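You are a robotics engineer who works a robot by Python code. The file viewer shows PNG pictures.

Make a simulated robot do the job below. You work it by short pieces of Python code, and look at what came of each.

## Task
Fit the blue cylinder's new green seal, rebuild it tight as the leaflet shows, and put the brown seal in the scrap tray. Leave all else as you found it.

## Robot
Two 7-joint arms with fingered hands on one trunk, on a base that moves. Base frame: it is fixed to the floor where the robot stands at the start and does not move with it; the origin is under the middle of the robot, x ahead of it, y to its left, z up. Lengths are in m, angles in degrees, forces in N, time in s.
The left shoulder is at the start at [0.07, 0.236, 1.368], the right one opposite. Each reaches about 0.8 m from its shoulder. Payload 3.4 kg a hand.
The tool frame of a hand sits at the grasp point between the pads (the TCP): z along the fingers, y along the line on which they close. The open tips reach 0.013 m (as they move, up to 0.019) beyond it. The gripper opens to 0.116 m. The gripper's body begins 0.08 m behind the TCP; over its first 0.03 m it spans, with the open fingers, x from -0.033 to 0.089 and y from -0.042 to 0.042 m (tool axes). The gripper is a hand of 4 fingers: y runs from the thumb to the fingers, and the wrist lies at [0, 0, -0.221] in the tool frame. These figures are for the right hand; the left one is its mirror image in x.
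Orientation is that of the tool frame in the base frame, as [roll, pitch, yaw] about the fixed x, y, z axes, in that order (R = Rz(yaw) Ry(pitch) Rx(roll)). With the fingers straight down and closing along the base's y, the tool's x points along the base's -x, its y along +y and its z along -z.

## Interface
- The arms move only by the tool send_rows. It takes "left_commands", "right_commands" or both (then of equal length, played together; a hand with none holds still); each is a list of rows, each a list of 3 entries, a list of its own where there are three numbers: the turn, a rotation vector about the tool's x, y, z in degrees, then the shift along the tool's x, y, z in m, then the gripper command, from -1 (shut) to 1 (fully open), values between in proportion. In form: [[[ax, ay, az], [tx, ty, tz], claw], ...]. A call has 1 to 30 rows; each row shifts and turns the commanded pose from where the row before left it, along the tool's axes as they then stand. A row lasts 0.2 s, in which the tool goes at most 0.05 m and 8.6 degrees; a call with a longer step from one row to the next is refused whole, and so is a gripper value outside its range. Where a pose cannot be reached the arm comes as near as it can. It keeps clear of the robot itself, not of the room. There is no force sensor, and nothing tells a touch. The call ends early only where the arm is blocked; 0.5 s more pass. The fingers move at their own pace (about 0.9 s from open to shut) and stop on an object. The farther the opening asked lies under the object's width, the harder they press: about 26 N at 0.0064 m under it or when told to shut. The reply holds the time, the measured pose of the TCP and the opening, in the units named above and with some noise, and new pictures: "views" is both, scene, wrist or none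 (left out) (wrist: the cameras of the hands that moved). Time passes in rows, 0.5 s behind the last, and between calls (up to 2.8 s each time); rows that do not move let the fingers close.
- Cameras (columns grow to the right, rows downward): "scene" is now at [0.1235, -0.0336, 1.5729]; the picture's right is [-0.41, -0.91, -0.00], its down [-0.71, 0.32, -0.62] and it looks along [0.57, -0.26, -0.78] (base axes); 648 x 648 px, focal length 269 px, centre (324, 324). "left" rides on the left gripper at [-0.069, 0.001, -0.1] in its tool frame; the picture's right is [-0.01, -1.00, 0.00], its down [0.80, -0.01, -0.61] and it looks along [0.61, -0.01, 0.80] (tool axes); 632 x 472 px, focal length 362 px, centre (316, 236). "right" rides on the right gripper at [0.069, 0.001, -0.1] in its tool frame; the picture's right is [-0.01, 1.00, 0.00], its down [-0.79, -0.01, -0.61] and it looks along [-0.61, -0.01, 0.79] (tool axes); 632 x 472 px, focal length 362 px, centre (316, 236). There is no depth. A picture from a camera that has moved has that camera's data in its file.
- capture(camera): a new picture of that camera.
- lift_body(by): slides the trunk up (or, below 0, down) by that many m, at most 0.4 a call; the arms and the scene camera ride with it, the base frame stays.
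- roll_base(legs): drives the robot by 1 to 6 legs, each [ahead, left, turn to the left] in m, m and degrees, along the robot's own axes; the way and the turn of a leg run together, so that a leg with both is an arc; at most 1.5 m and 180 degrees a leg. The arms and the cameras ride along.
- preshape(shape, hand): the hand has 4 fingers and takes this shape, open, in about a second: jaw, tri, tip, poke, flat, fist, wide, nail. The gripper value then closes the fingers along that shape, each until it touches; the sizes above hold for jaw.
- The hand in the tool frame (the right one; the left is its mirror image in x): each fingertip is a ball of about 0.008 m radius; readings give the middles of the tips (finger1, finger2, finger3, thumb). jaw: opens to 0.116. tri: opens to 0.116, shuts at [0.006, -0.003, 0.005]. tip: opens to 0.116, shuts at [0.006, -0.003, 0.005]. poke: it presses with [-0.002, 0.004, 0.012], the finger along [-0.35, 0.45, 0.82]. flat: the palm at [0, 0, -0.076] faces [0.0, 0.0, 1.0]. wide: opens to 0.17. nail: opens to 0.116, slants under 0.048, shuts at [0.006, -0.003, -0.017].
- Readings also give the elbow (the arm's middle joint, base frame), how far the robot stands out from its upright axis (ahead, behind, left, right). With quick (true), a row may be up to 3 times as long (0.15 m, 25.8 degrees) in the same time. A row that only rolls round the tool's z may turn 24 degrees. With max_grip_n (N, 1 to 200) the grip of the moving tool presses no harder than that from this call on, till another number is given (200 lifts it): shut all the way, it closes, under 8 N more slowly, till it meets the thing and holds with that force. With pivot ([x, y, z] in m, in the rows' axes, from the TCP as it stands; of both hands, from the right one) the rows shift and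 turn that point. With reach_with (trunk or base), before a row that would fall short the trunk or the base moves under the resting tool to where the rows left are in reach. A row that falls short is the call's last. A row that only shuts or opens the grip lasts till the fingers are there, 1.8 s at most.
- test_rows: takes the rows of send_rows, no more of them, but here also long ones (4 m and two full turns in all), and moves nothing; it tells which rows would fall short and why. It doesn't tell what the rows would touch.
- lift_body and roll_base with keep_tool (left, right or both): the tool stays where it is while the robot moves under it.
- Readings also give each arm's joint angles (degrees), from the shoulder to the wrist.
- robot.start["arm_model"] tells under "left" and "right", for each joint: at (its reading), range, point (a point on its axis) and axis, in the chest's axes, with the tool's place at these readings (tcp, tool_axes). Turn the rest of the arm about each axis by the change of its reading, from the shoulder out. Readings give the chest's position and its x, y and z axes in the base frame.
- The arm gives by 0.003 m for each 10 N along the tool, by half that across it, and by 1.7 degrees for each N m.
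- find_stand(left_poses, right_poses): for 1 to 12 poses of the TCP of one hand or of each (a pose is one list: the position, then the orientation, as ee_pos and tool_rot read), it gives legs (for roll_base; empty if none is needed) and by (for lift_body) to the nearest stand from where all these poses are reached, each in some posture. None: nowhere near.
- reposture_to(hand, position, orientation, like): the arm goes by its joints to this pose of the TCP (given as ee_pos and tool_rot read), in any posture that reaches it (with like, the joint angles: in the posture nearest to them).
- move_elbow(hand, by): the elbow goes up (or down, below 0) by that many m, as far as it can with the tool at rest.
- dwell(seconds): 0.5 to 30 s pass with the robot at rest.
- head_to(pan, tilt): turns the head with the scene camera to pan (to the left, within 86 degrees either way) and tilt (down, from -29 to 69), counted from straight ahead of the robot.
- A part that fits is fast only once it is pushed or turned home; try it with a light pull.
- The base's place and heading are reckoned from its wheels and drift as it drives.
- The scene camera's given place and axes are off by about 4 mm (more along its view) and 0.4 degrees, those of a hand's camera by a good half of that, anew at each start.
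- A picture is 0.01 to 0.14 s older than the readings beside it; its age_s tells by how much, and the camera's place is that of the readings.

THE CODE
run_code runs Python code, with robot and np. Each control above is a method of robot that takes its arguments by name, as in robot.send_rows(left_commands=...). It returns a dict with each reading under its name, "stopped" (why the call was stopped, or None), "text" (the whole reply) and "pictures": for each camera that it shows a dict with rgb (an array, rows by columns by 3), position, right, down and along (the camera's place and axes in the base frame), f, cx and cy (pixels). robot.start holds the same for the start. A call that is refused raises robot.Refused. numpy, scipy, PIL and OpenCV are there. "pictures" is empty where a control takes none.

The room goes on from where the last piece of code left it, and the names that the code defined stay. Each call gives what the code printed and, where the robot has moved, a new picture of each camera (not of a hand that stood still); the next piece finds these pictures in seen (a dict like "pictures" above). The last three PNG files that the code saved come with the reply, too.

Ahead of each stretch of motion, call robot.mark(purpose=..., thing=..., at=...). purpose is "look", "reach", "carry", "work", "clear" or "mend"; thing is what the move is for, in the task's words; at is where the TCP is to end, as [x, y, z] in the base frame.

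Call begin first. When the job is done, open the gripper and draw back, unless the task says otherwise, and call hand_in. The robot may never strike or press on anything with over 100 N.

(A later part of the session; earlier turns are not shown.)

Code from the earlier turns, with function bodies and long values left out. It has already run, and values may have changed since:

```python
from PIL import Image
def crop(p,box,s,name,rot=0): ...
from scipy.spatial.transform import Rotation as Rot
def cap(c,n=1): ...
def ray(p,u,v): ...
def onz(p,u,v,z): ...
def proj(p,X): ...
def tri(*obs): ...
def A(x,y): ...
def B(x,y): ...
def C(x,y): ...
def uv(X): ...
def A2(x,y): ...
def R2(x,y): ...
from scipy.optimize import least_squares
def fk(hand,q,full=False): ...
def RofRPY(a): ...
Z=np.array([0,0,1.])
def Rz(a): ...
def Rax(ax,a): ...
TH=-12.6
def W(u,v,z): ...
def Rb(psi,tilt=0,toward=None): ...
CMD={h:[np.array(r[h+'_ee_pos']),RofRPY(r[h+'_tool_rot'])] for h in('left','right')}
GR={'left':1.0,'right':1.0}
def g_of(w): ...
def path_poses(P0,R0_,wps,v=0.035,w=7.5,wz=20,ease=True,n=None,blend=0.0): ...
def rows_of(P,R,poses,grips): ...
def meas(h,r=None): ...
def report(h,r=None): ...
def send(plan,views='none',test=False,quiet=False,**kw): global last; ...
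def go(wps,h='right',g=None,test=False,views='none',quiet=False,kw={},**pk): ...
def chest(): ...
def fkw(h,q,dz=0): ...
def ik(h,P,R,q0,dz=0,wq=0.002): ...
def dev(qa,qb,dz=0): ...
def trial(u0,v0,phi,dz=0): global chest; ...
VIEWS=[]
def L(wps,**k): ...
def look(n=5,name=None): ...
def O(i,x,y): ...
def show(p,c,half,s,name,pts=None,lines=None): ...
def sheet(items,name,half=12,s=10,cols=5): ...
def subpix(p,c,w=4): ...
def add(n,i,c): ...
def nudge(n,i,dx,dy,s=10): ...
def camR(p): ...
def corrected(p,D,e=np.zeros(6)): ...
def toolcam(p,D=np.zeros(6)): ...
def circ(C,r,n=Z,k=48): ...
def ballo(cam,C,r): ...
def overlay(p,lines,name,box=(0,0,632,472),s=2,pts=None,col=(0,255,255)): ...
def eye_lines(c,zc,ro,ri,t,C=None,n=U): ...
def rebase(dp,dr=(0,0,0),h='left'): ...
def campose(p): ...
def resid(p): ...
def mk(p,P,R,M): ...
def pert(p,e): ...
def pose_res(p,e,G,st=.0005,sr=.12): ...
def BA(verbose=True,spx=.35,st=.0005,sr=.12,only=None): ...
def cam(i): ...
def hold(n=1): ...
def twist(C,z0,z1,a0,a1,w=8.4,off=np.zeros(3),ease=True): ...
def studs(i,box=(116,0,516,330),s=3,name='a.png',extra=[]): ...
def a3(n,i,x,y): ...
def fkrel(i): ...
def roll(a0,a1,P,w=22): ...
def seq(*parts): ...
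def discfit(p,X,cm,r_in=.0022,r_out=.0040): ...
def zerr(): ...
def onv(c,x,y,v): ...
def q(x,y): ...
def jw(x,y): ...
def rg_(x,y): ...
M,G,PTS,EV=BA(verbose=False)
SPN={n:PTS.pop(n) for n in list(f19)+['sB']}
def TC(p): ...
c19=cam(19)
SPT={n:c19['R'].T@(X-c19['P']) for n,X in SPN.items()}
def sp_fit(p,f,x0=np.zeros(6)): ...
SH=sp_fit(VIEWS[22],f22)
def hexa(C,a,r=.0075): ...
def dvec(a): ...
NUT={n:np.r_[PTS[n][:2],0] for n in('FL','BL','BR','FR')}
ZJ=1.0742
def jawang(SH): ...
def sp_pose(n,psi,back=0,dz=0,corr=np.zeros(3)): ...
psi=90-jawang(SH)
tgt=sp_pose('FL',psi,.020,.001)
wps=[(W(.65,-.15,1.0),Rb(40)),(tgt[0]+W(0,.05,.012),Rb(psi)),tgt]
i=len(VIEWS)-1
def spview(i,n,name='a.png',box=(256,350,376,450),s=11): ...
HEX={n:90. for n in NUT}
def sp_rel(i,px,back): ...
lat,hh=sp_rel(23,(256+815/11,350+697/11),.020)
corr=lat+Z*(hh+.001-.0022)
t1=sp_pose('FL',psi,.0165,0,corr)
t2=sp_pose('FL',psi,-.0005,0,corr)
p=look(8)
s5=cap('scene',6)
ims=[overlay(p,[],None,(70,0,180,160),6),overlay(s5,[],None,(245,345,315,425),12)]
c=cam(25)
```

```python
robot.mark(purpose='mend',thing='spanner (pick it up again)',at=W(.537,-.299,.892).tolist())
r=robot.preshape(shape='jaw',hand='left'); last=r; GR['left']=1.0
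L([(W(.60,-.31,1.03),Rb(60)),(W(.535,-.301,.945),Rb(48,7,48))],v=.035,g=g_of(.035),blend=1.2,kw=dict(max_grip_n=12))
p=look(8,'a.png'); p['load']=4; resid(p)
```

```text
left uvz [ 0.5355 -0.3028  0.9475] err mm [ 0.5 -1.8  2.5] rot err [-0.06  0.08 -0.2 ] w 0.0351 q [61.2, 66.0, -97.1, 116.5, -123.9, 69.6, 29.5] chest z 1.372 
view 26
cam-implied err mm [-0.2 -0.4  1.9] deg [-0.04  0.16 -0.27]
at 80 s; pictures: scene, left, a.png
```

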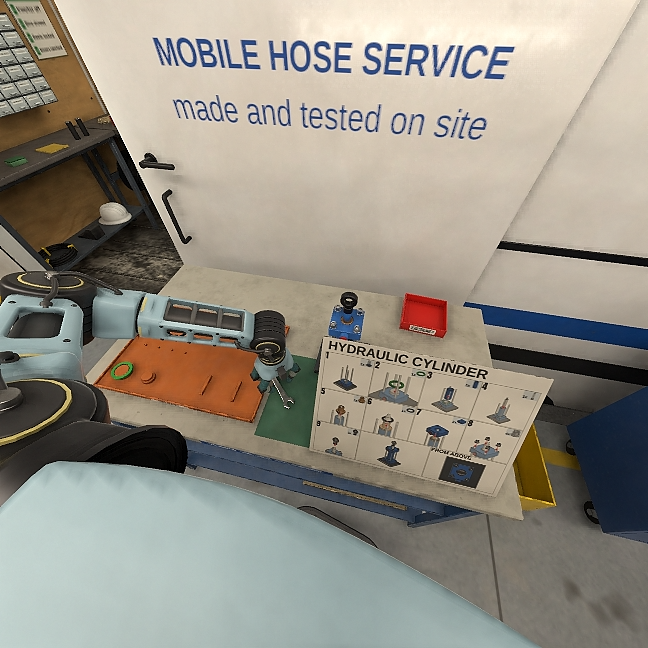

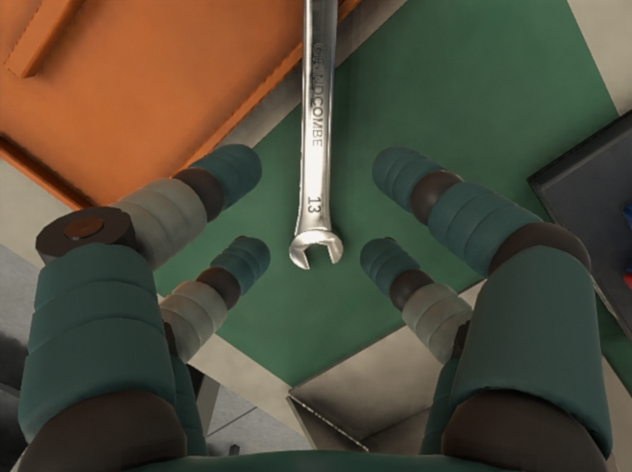

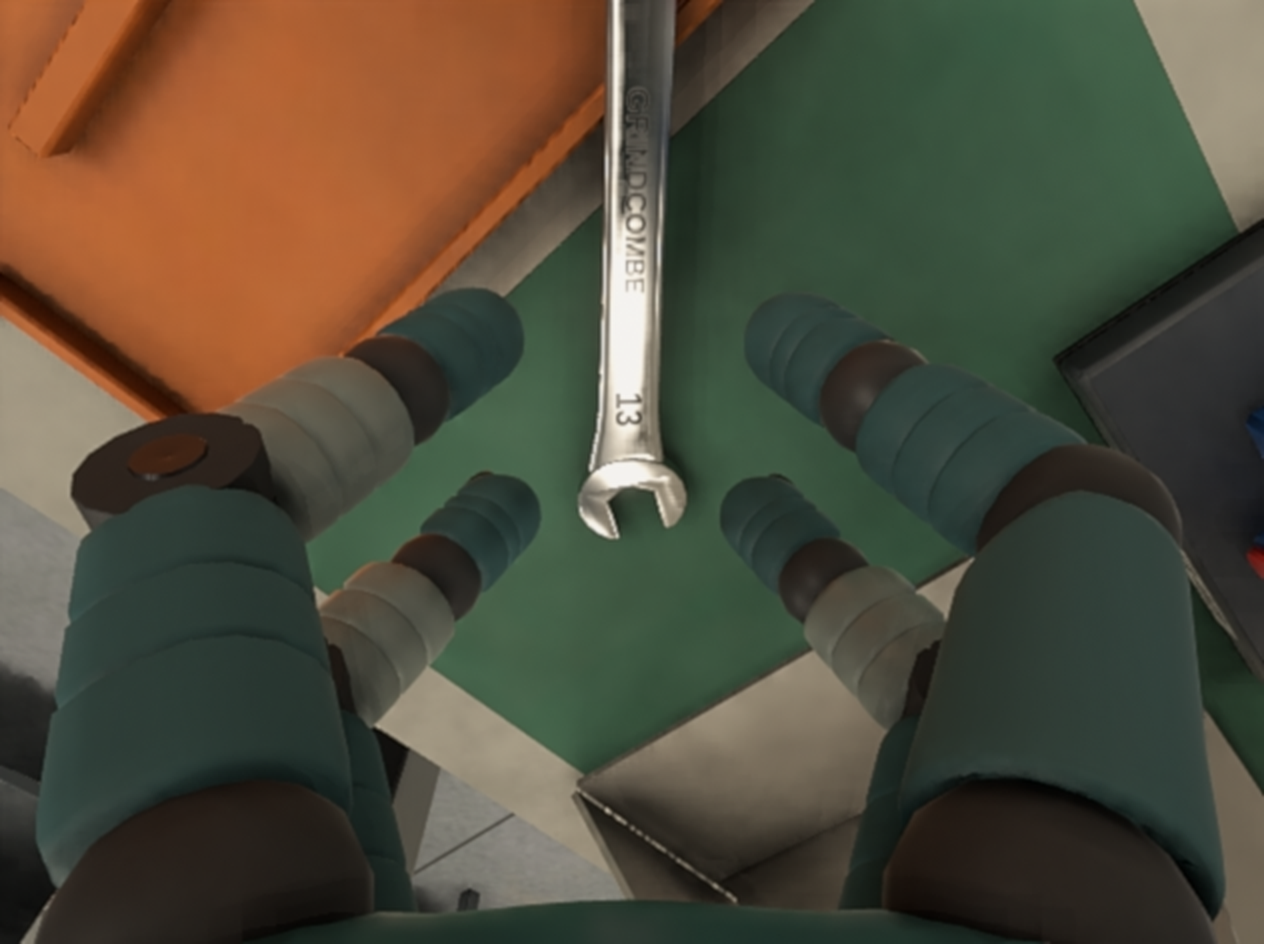

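```python
p=VIEWS[26]
ims=[overlay(p,[],None,(280,185,355,280),9),overlay(p,[],None,(280,0,355,160),5.35)[:855]]
Image.fromarray(np.hstack(ims)).save('a.png')
ims=[overlay(VIEWS[18],[],None,(285,100,335,210),7),overlay(VIEWS[19],[],None,(290,195,340,305),7)]
Image.fromarray(np.hstack(ims)).save('b.png')
```

```text
at 80 s; pictures: a.png, b.png
```

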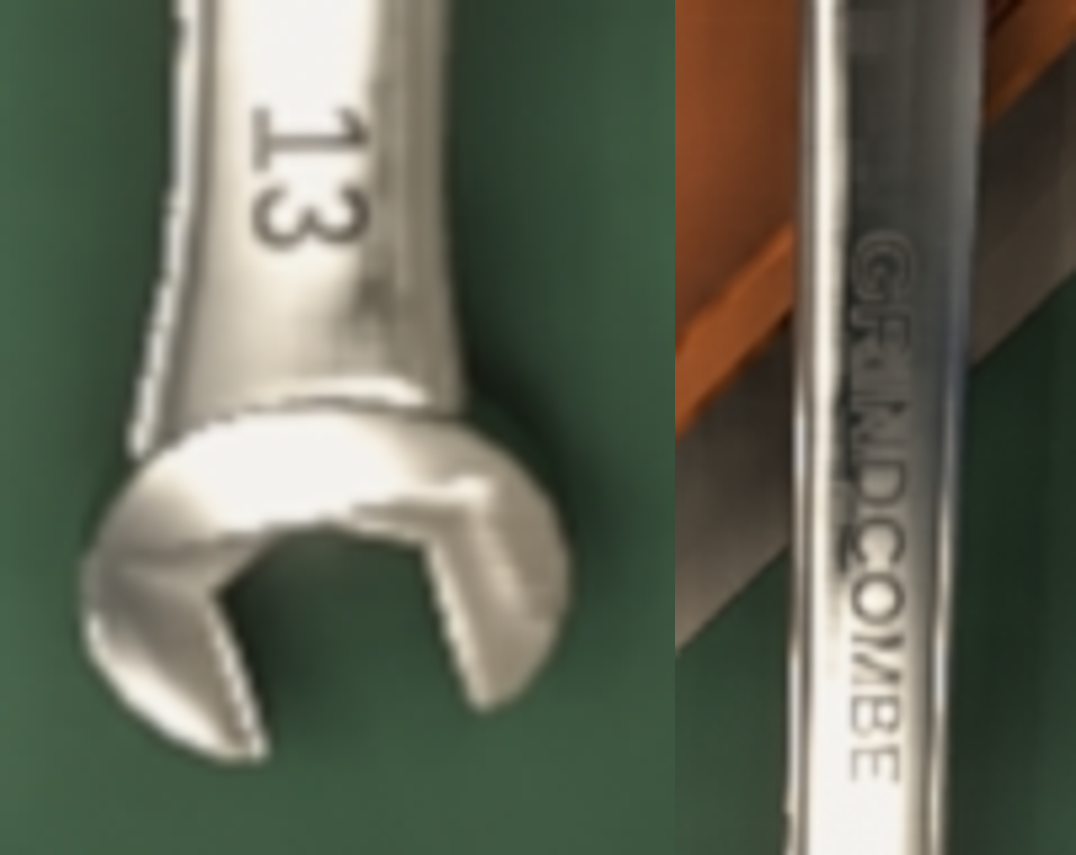

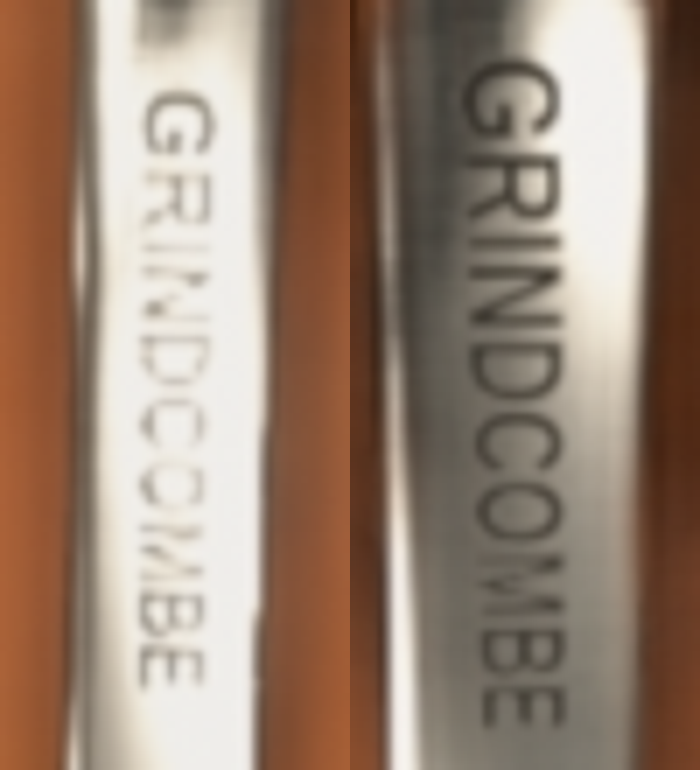

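```python
for n,a,b in[('G',(181,93),(161,63)),('O',(172,487),(168,511))]:
    X,e=tri((cam(18),285+a[0]/7,100+a[1]/7),(cam(19),290+b[0]/7,195+b[1]/7)); print(n,uv(X),e)
    X=onz(cam(19),290+b[0]/7,195+b[1]/7,.8922 if n=='G' else .892); SPN[n]=X; SPT[n]=c19['R'].T@(X-c19['P'])
# spanner frame: origin on the shank's centre line level with the nut seat, mid thickness; x toward the ring, z up
ex=(SPN['rL']+SPN['rR'])/2-W(.6047,-.1255,.8917)-W(.0,.0004,0); ex[2]=0; ex/=np.linalg.norm(ex)
ex=ex+Z*.011; ex/=np.linalg.norm(ex); ey=np.cross(Z,ex); ey/=np.linalg.norm(ey); ez=np.cross(ex,ey)
oc=np.r_[((SPN['rL']+SPN['rR'])/2)[:2],0]; o_=oc+ex*((SPN['nut']-oc)[:2]@ex[:2]); o_[2]=.8889
RS=np.array([ex,ey,ez]).T; SM={n:RS.T@(X-o_) for n,X in SPN.items()}
for n in SM: print(n,(SM[n]*1000).round(1))
def sp_world(obs,x0,pri=None):
    def T(x,X): return Rot.from_euler('xyz',x[3:]).apply(X)+x[:3]
    def res(x):
        r_=[(proj(c,T(x,SM[n]))-q_)/.5 for c,f in obs for n,q_ in f.items()]
        return np.concatenate(r_+[pri(x,T)])
    s=least_squares(res,x0,x_scale=1e-3); print('res',np.abs(s.fun).round(1).max(),'origin',uv(s.x[:3]),'rpy',np.degrees(s.x[3:])-[0,0,TH])
    return s.x[:3],Rot.from_euler('xyz',s.x[3:]).as_matrix()
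f26={n:(280+x/9,185+y/9) for n,(x,y) in dict(sA=(216,597),sC=(424,540),sTA=(268,755),sTC=(478,710),s1=(258,137)).items()}
f26.update(G=(280+206/5.35,238/5.35),O=(280+202/5.35,595/5.35))
f25={n:(70+x/6,y/6) for n,(x,y) in dict(sA=(212,772),sC=(315,790),sTA=(220,863),sTC=(335,890),s1=(262,573),O=(358,235)).items()}
so,sR=sp_world([(cam(26),f26),(cam(25),f25)],np.r_[W(.50,-.336,.885),0,np.radians(-7),np.radians(48+TH)],lambda x,T:[x[3]/np.radians(3),(x[4]+np.radians(7))/np.radians(2)])
for a in(.03,.035,.05,.07,.075,.1): print(a,uv(so+sR@[a,0,0]))
c=cam(26)
print('rim outer top edge',uv(onz(c,280+(676-675)/5.35,440/5.35,.8935)),uv(onz(c,280+(1076-675)/5.35,48/5.35,.8935)),'mat edge',uv(onz(c,280,655/5.35,.881)))
# rails
print('rail2 front end',tri((cam(26),22.5,78),(cam(18),306.5,388.5)),'rail 2 back end',uv(onz(cam(18),343,344,.894)),uv(onz(cam(19),361,437,.894)),'rail1 back',uv(onz(cam(19),203,404,.894)))
ims=[overlay(VIEWS[19],[],None,(175,385,225,455),8),overlay(VIEWS[19],[],None,(330,385,380,455),8),overlay(VIEWS[18],[],None,(295,330,355,400),8)]
Image.fromarray(np.hstack(ims)).save('a.png'); overlay(VIEWS[26],[],'b.png',(0,0,90,90),8);
```

```text
G [ 0.6611 -0.1006  0.8935] [0.0002, 0.0002]
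O [ 0.6375 -0.1114  0.8921] [0.0001, 0.0001]
sA [1.8 3.9 2.2]
sC [ 5.7 -9.3  2.4]
sTA [-11.1   0.8   2.5]
sTC [ -7.3 -12.9   2.5]
s1 [34.2  1.9  2.5]
rL [150.    7.3   5.1]
rN [142.9  -0.1   6.7]
rR [150.3  -7.3   5.4]
sB [ 7.6 -1.6  3. ]
nut [ 0.  -3.7  2.4]
axis [-96.8 -28.7   3.4]
G [102.7  -0.3   2.2]
O [77.5 -0.7  2.2]
res 3.5 origin [ 0.4992 -0.3384  0.8844] rpy [ 3.3049 -5.5932 46.2469]
0.03 [ 0.5199 -0.3169  0.8874]
0.035 [ 0.5233 -0.3133  0.8878]
0.05 [ 0.5336 -0.3025  0.8893]
0.07 [ 0.5474 -0.2881  0.8913]
0.075 [ 0.5508 -0.2845  0.8917]
0.1 [ 0.5681 -0.2665  0.8942]
rim outer top edge [ 0.5491 -0.2649  0.8935] [ 0.588  -0.2654  0.8935] mat edge [ 0.5348 -0.2777  0.881 ]
rail2 front end (array([ 0.4153, -0.289 ,  0.89  ]), [0.001, 0.001]) rail 2 back end [ 0.5335 -0.1863  0.894 ] [ 0.5392 -0.1826  0.894 ] rail1 back [ 0.5389 -0.0985  0.894 ]
at 80 s; pictures: a.png, b.png
```

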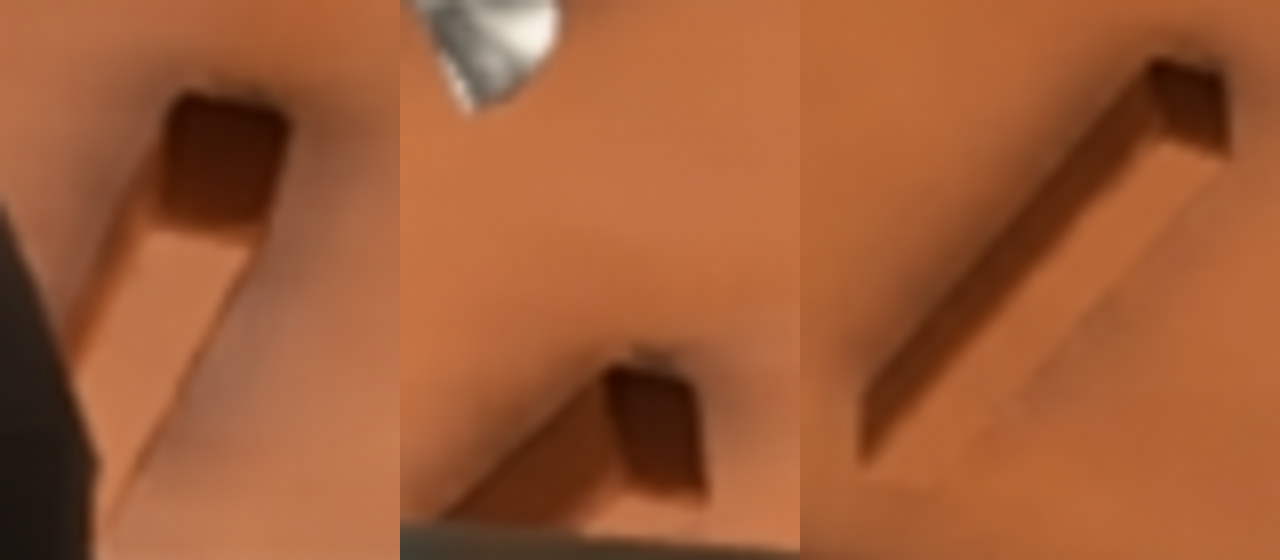

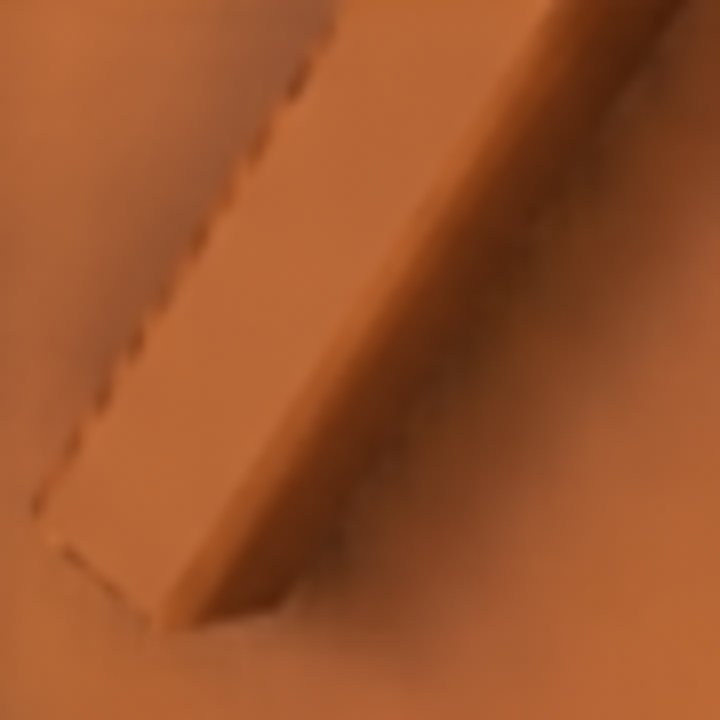

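```python
print('rail2 back top',tri((cam(19),362.75,446.5),(cam(18),344,348.7)),uv(tri((cam(19),362.75,446.5),(cam(18),344,348.7))[0]))
for nm,t,b in(('rail1',(200,413.5),(204,397.5)),('rail2',(362.75,446.5),(361.2,431.5))):
    B_=onz(cam(19),*b,.886); o,d=ray(cam(19),*t); k=((B_-o)[:2]@d[:2])/(d[:2]@d[:2]); print(nm,uv(B_),uv(o+d*k))
print('rail2 front',uv(onz(cam(26),12.5,72,.894)))
def curoff(i=-1):
    i=i%len(VIEWS); return cam(i)['P']-VIEWS[i]['cmd'][0]
off=curoff(26); print(uv(off))
Rg=Rb(46.3,6.2,46.3); Pg=so+sR@[.052,0,0]+Z*.0012-Rg[:,2]*.0047-off
L([(Pg-Rg[:,2]*.012,Rg),(Pg,Rg)],v=.015,g=g_of(.022))
p=look(4,'a.png'); p['load']=4; resid(p)
```

```text
rail2 back top (array([ 0.4746, -0.3004,  0.8936]), [0.0001, 0.0001]) [ 0.5287 -0.1896  0.8936]
rail1 [ 0.5295 -0.0993  0.886 ] [ 0.5295 -0.0993  0.894 ]
rail2 [ 0.5293 -0.1891  0.886 ] [ 0.5294 -0.1891  0.8939]
rail2 front [ 0.4711 -0.1901  0.894 ]
[ 0.0001 -0.001   0.002 ]
left uvz [ 0.5346 -0.3008  0.8952] err mm [ 0.1 -0.4  1.8] rot err [ 0.14 -0.03 -0.19] w 0.0225 q [58.8, 61.3, -101.8, 108.4, -126.7, 62.2, 28.5] chest z 1.3704 
view 27
cam-implied err mm [1.6 0.8 2.5] deg [ 0.09 -0.1  -0.47]
at 81 s; pictures: scene, left, a.png
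```

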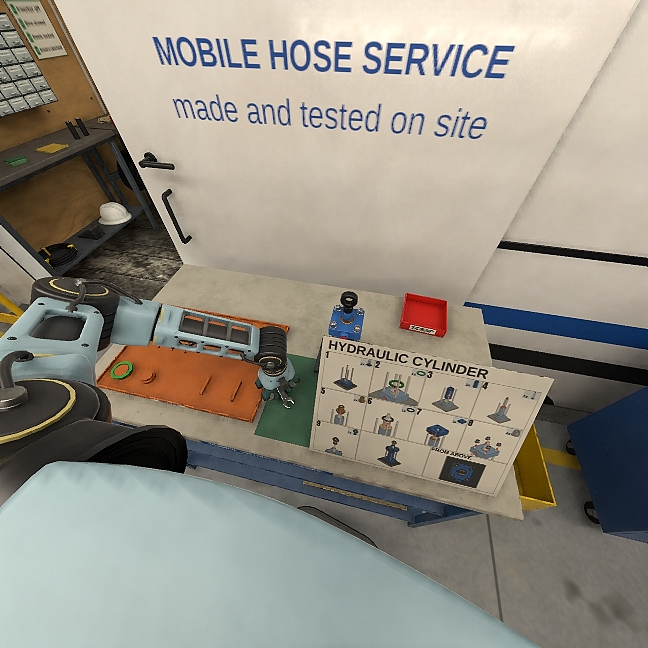

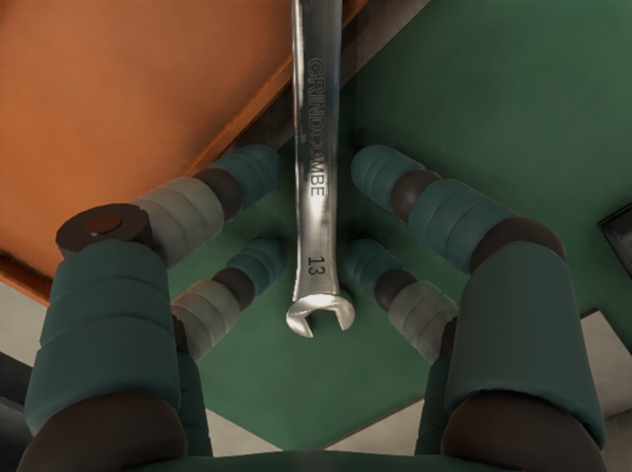

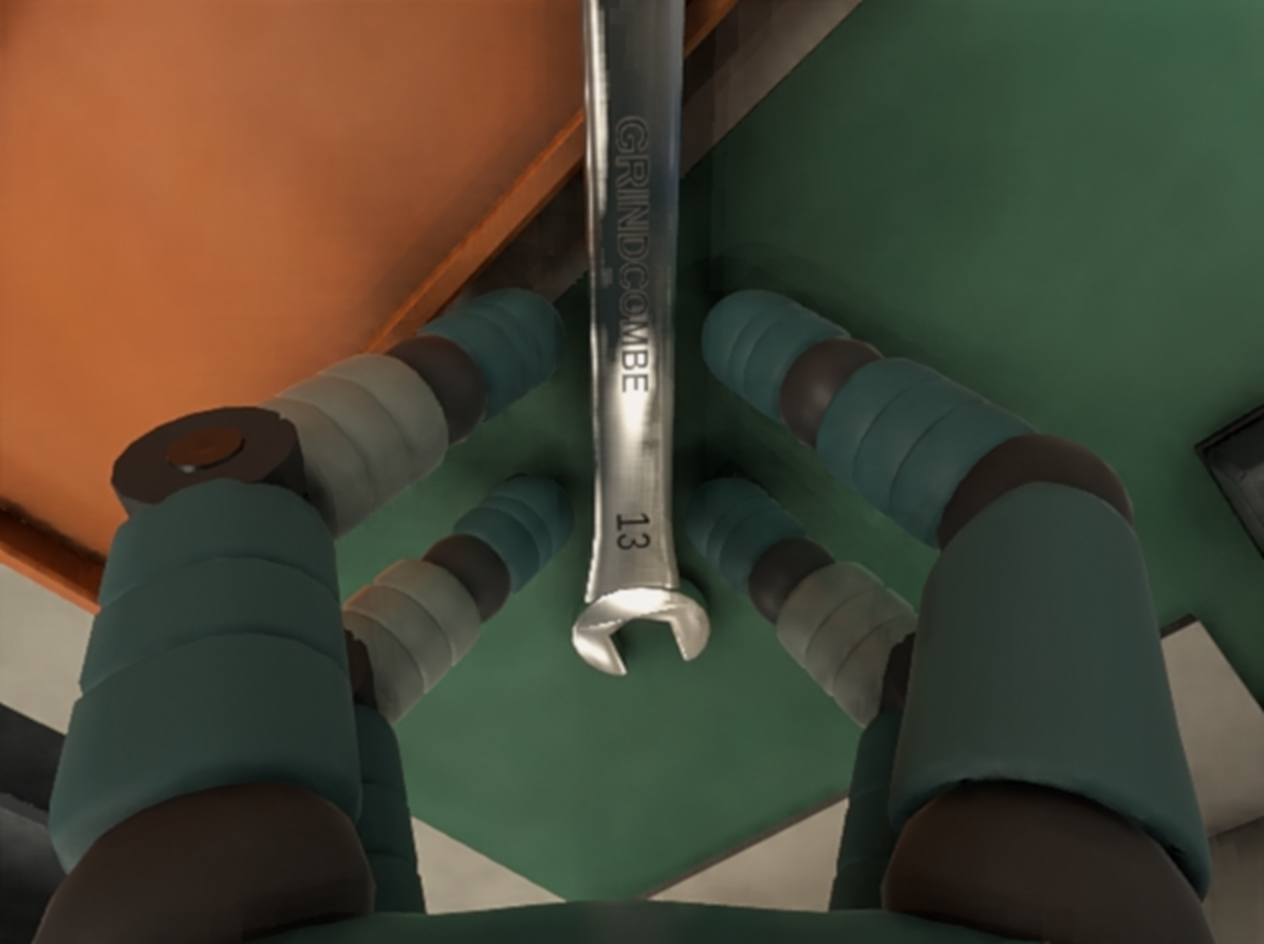

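```python
def sp_tool(p,f,x0=(.052,0,.005),quiet=False):
    "pose of the spanner frame in the tool frame (nominal: spanner x = -tool x, z = -tool z)"
    tc=TC(p); Rn=np.diag([-1.,1,-1])
    def T(x,X): return Rot.from_rotvec(x[3:]).apply(Rn@X)+x[:3]
    def res(x): return np.concatenate([(proj(tc,T(x,SM[n]))-c_)/.5 for n,c_ in f.items()]+[[x[3]/np.radians(3),x[4]/np.radians(3)]])
    s=least_squares(res,np.r_[x0,0,0,0],x_scale=1e-3); o={n:T(s.x,X) for n,X in SM.items()}
    o['o']=s.x[:3]; o['R']=Rot.from_rotvec(s.x[3:]).as_matrix()@Rn
    a=s.x[0]; zs=[T(s.x,np.array([a+k,0,0]))[2]*1000 for k in(-.019,.019)]
    if not quiet: print('origin mm',(s.x[:3]*1000).round(1),'rot',np.degrees(s.x[3:]).round(1),'res px',np.abs(s.fun[:-2]*.5).max().round(1),'mid-plane z at far/near pair',np.round(zs,1),'nut',o['nut'],'jaw',round(jawang(o),1))
    return o
f={n:(x/2,y/2) for n,(x,y) in dict(sA=(611,635),sC=(671,620),sTA=(627,673),sTC=(688,660),s1=(618,522),G=(632,118),O=(632,290)).items()}
o=sp_tool(VIEWS[27],f)
overlay(VIEWS[27],[],'a.png',(276,240,366,345),9,pts=[proj(TC(VIEWS[27]),o[n]) for n in f]);
```

```text
origin mm [53.4 -0.2  5.4] rot [-4.5  2.6 -0.3] res px 2.8 mid-plane z at far/near pair [6.9 8.6] nut [ 0.0532 -0.004   0.0033] jaw 14.9
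at 81 s; pictures: a.png
```

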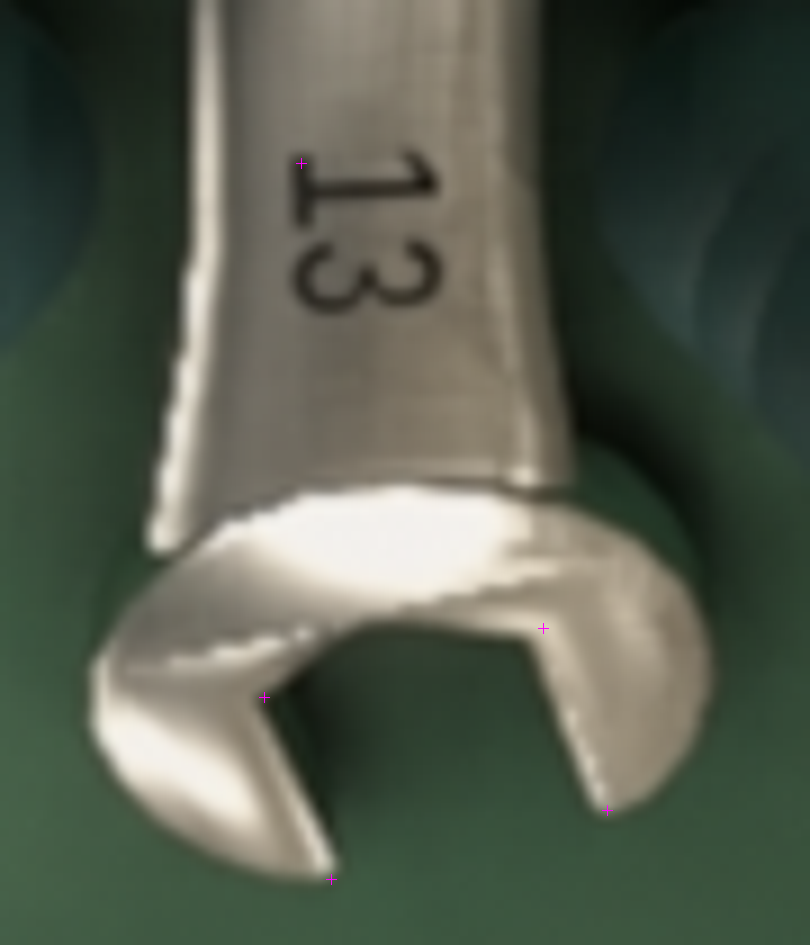

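```python
overlay(VIEWS[27],[],'a.png',(286,50,346,200),7,pts=[proj(TC(VIEWS[27]),o[n]) for n in('G','O')]);
```

```text
at 81 s; pictures: a.png
```

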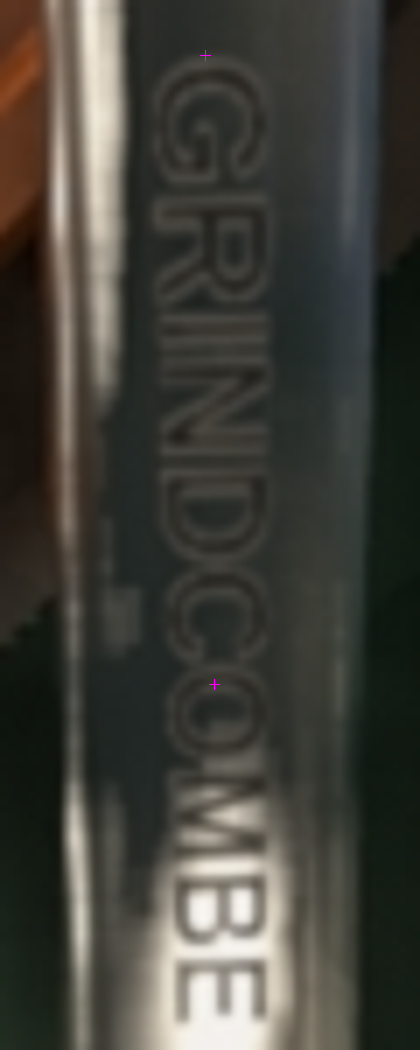

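```python
f.update(O=(317,152.1),G=(316,59.4),s1=(309.3,261.1),sA=(276+258/9,240+700/9),sC=(276+535/9,240+632/9),sTA=(276+337/9,240+876/9),sTC=(276+603/9,240+808/9))
o=sp_tool(VIEWS[27],f); print({n:(proj(TC(VIEWS[27]),o[n])-f[n]).round(1) for n in f})
so,sR=sp_world([(cam(26),f26),(cam(25),f25),(cam(27),f)],np.r_[W(.50,-.336,.885),0,np.radians(-7),np.radians(48+TH)],lambda x,T:[x[3]/np.radians(3),(x[4]+np.radians(7))/np.radians(2)])
c=cam(27)
for a in(.033,.071): print(c['R'].T@(so+sR@[a,0,0]-c['P']))
```

```text
origin mm [52.5  0.   4.6] rot [-4.3 -0.4 -0.2] res px 1.1 mid-plane z at far/near pair [4.4 4.1] nut [ 0.0525 -0.0038  0.0025] jaw 14.7
{'sA': array([0.3, 0.1]), 'sC': array([0.8, 0.3]), 'sTA': array([-1.1, -0.4]), 'sTC': array([ 0.2, -0. ]), 's1': array([-0.1,  0. ]), 'G': array([-0. ,  0.2]), 'O': array([-0.1, -0.3])}
res 2.8 origin [ 0.499  -0.3382  0.8844] rpy [ 4.4947 -5.6393 46.2532]
[ 0.0203 -0.0001  0.0055]
[-0.0177  0.0001  0.006 ]
at 81 s; pictures: none, as the robot has not moved
```

```python
Pg2=Pg-Z*.0006
send(seq(([(Pg2,Rg)],g_of(.022)),([(Pg2,Rg)],-1),(path_poses(Pg2,Rg,[(Pg2+Z*.03,Rg)],v=.01),-1)),max_grip_n=12)
print(last['left_fingertips']); p=look(6,'a.png'); p['load']=4; resid(p)
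ims=[overlay(p,[],None,(276,240,366,345),9,pts=[proj(TC(p),o[n]) for n in f]),overlay(p,[],None,(286,50,346,185),7,pts=[proj(TC(p),o[n]) for n in('G','O')])]
Image.fromarray(np.hstack(ims)).save('b.png')
```

```text
left uvz [ 0.5363 -0.3016  0.9241] err mm [ 1.8 -1.1  1.3] rot err [ 0.08 -0.3  -0.31] w 0.0 q [61.0, 64.3, -100.1, 113.0, -124.7, 65.7, 27.8] chest z 1.3703 
[[-0.0192, 0.0058, 0.0051], [0.0184, 0.0062, 0.0038], [0.0188, -0.0056, 0.0033], [-0.0191, -0.0063, 0.0052]]
view 28
cam-implied err mm [0.7 0.4 0.7] deg [ 0.14 -0.11 -0.37]
at 84 s; pictures: scene, left, a.png, b.png
```

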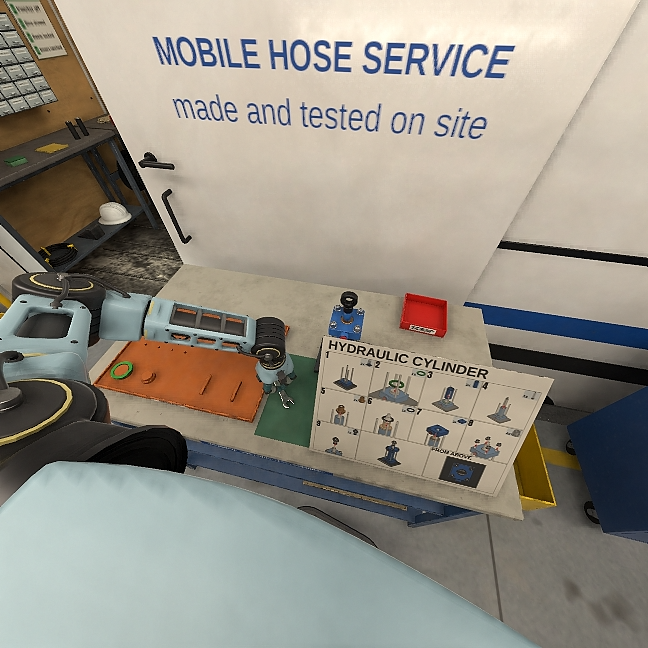

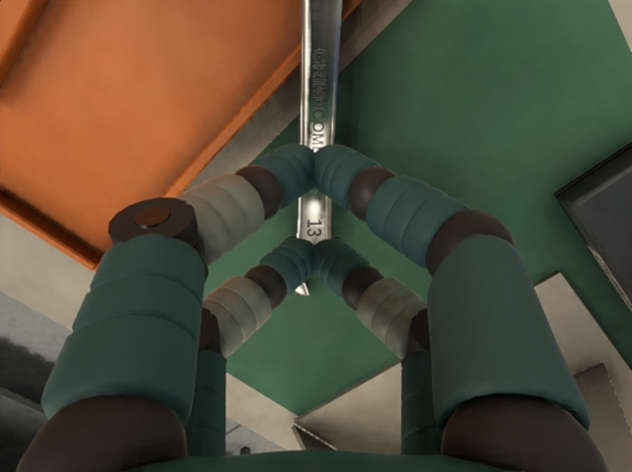

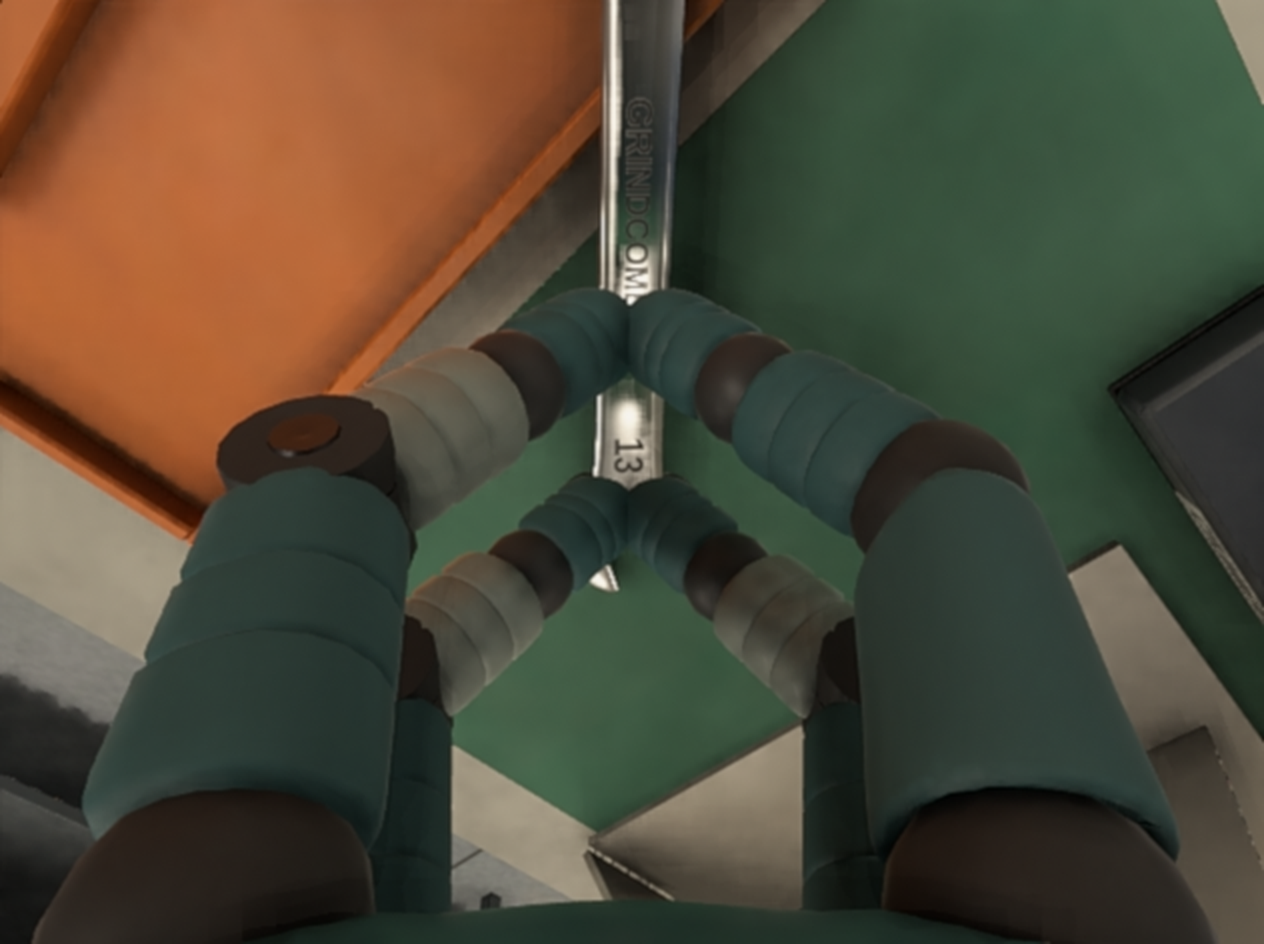

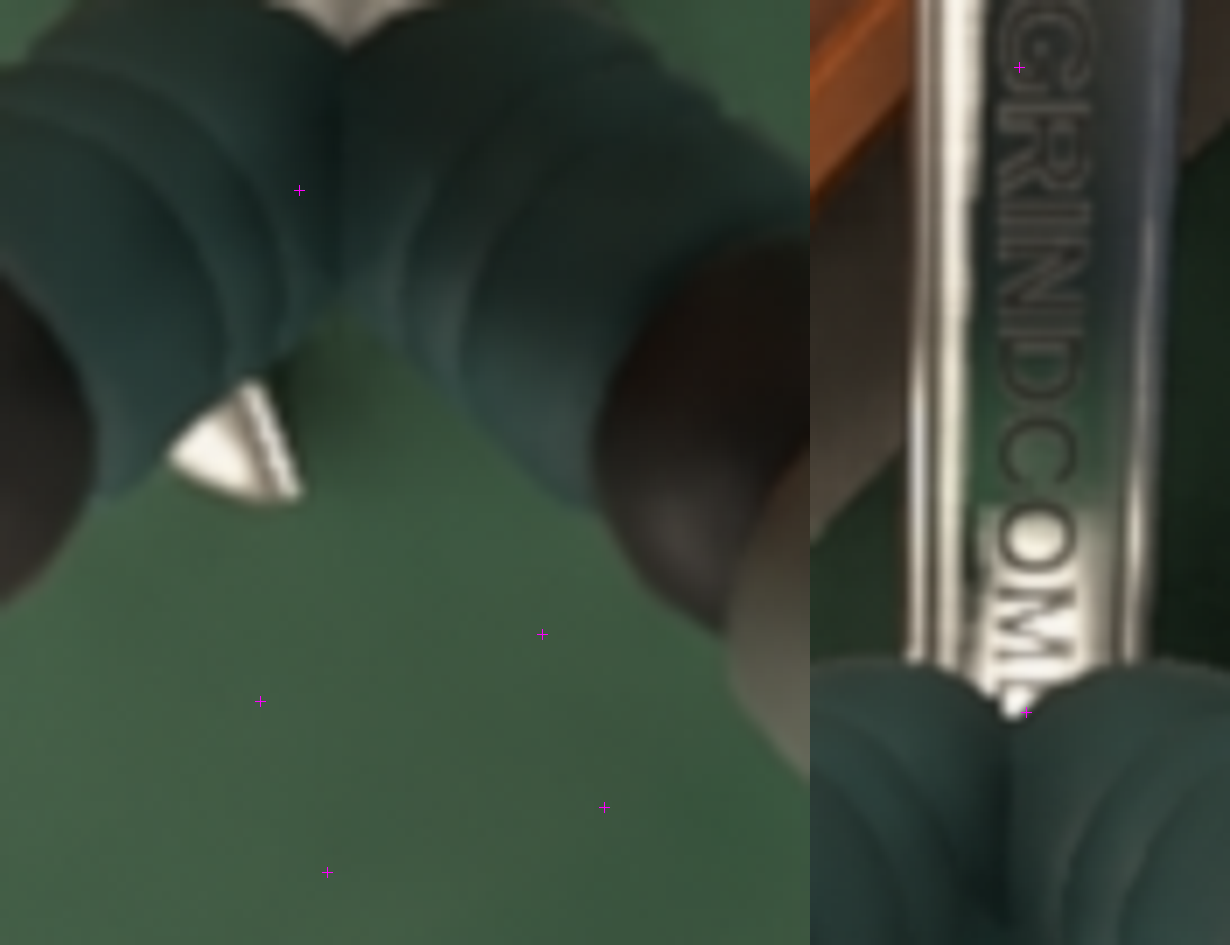

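```python
f28=dict(G=(286+(1043-810)/7,49.3),O=(286+(1037-810)/7,50+540/7),sTA=(276+303/9,240+497/9),s1=(309,224.5))
c=cam(28); print({n:(proj(c,so+sR@SM[n])-q_).round(1) for n,q_ in f28.items()})
overlay(VIEWS[28],[],'b.png',(286,190,346,250),9,pts=[proj(c,so+sR@SM['s1'])])
off=curoff(27)*.5+curoff(28)*.5; print(uv(off))
Rg=Rb(46.3,2,46.3); Pg=so+sR@[.0525,0,0]; Pg[2]=.8935; Pg=Pg-off+Rg[:,2]*0
Pg=Pg-np.r_[Rg[:2,2],0]*.005
robot.mark(purpose='mend',thing='spanner (grip lower)',at=Pg.tolist())
send(seq((hold(1),g_of(.021)),(path_poses(*CMD['left'],[(Pg+Z*.006,Rg),(Pg,Rg)],v=.008),g_of(.021))))
p=look(4); p['load']=4; resid(p); print(last['left_fingertips'])
send(seq(([(Pg,Rg)],g_of(.008))),max_grip_n=12); print(last['left_fingertips'])
p=look(4,'a.png'); p['load']=4; resid(p)
```

```text
{'G': array([-4.7,  2.3]), 'O': array([-2.9, -0.2]), 'sTA': array([2.5, 0.7]), 's1': array([ 0.5, -0.9])}
[ 0.0009 -0.0001  0.0014]
left uvz [ 0.5331 -0.2988  0.8951] err mm [-1.   1.7  3. ] rot err [-0.11 -0.19 -0.41] w 0.0203 q [58.1, 62.7, -100.2, 106.6, -120.9, 59.3, 22.7] chest z 1.3704 
view 29
cam-implied err mm [0.3 1.3 3.3] deg [-0.05 -0.25 -0.32]
[[-0.0187, 0.0177, 0.0042], [0.0189, 0.0189, 0.0051], [0.0194, -0.0171, 0.0054], [-0.0189, -0.0177, 0.0053]]
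left uvz [ 0.5344 -0.3006  0.8946] err mm [ 0.3 -0.1  2.5] rot err [-0.31 -0.08 -0.41] w 0.0149 q [58.0, 62.7, -100.2, 106.5, -120.8, 59.1, 22.6] chest z 1.3703 
[[-0.0194, 0.0126, 0.0029], [0.0185, 0.0125, 0.0038], [0.0184, -0.0133, 0.0036], [-0.0188, -0.0118, 0.0027]]
view 30
cam-implied err mm [0.4 0.6 2.1] deg [-0.19 -0.15 -0.31]
at 87 s; pictures: scene, left, b.png, a.png
```

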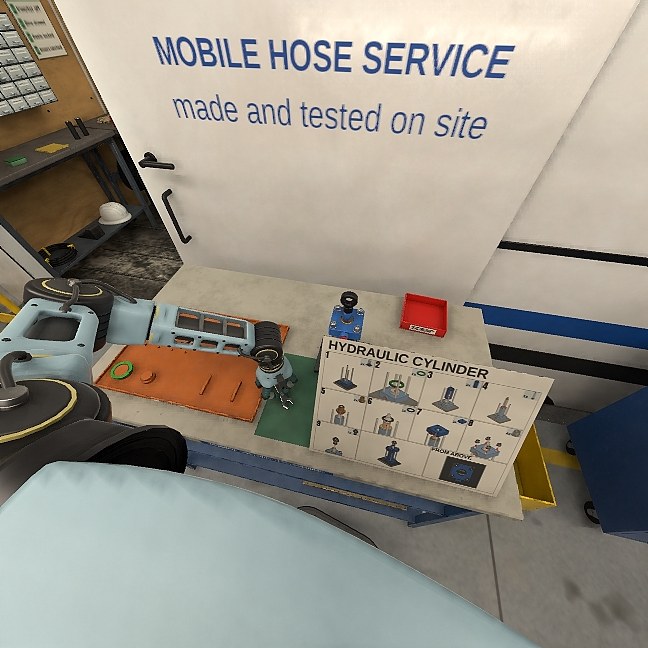

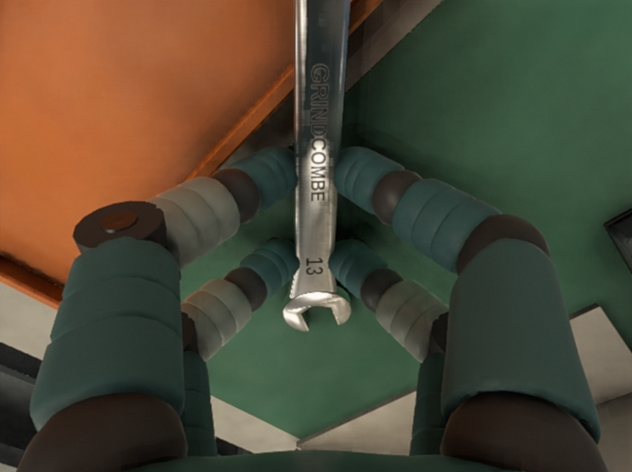

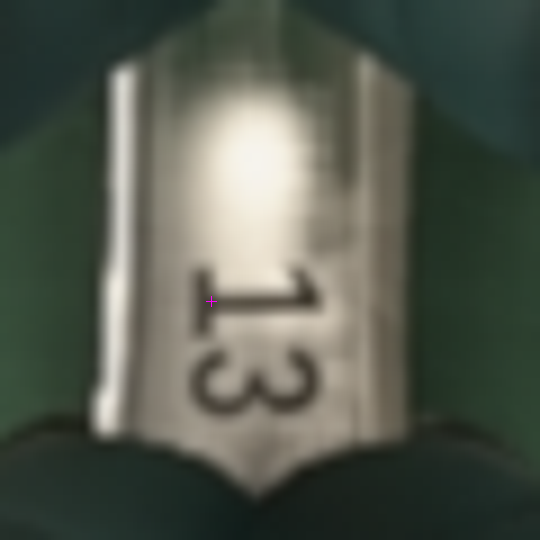

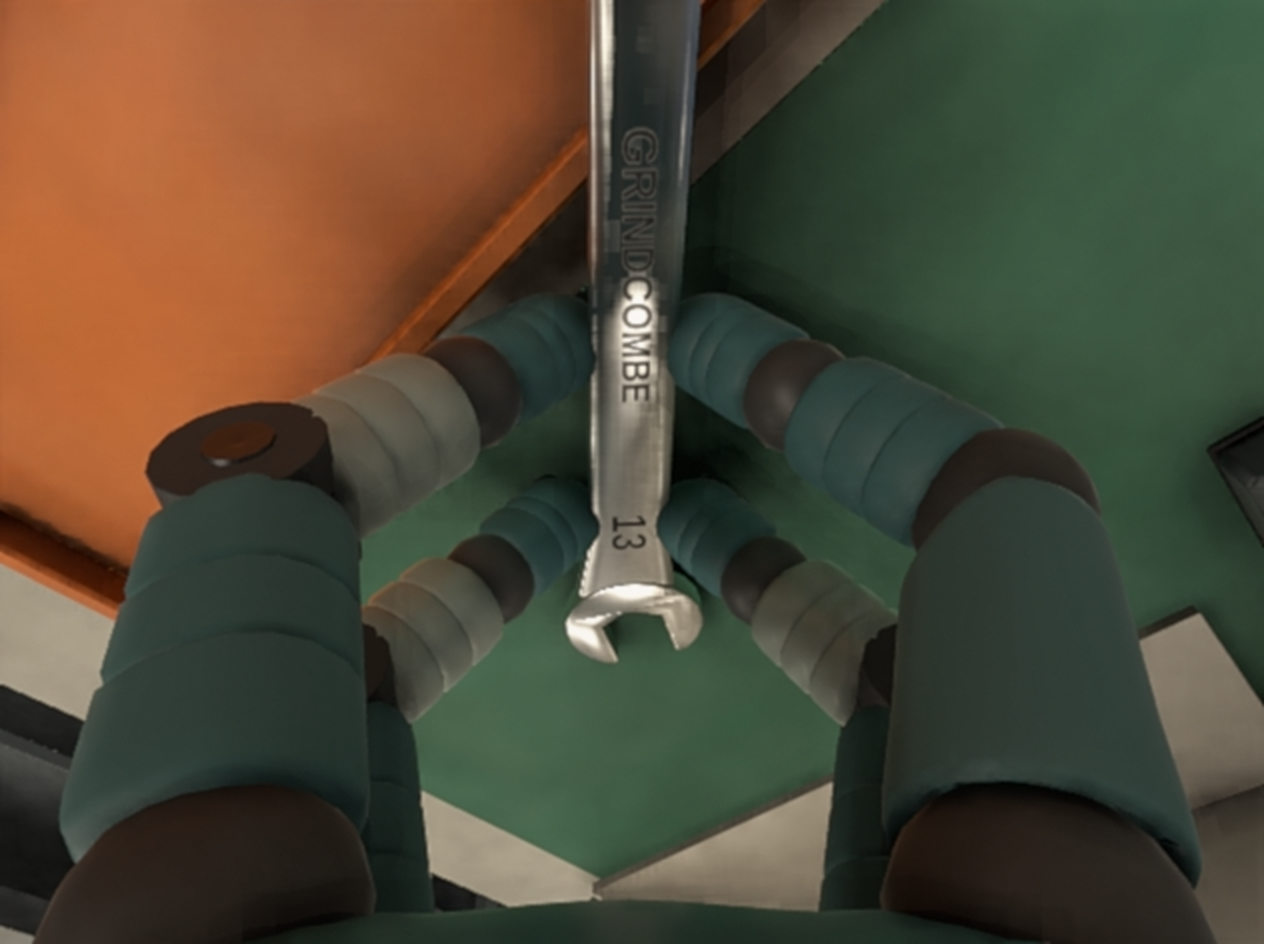

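```python
L([(Pg+Z*.025,Rg)],v=.007); print(last['left_fingertips'])
p=look(6,'a.png'); p['load']=4; resid(p)
```

```text
left uvz [ 0.5351 -0.2997  0.9192] err mm [0.9 0.8 2.1] rot err [-0.25 -0.17 -0.31] w 0.0114 q [60.0, 65.2, -98.8, 110.6, -119.4, 62.3, 22.5] chest z 1.3703 
[[-0.0185, 0.0052, 0.0012], [0.0191, 0.0086, 0.002], [0.0191, -0.0073, 0.0009], [-0.0191, -0.0063, 0.001]]
view 31
cam-implied err mm [0.4 0.5 1.8] deg [-0.29 -0.17 -0.33]
at 89 s; pictures: scene, left, a.png
```

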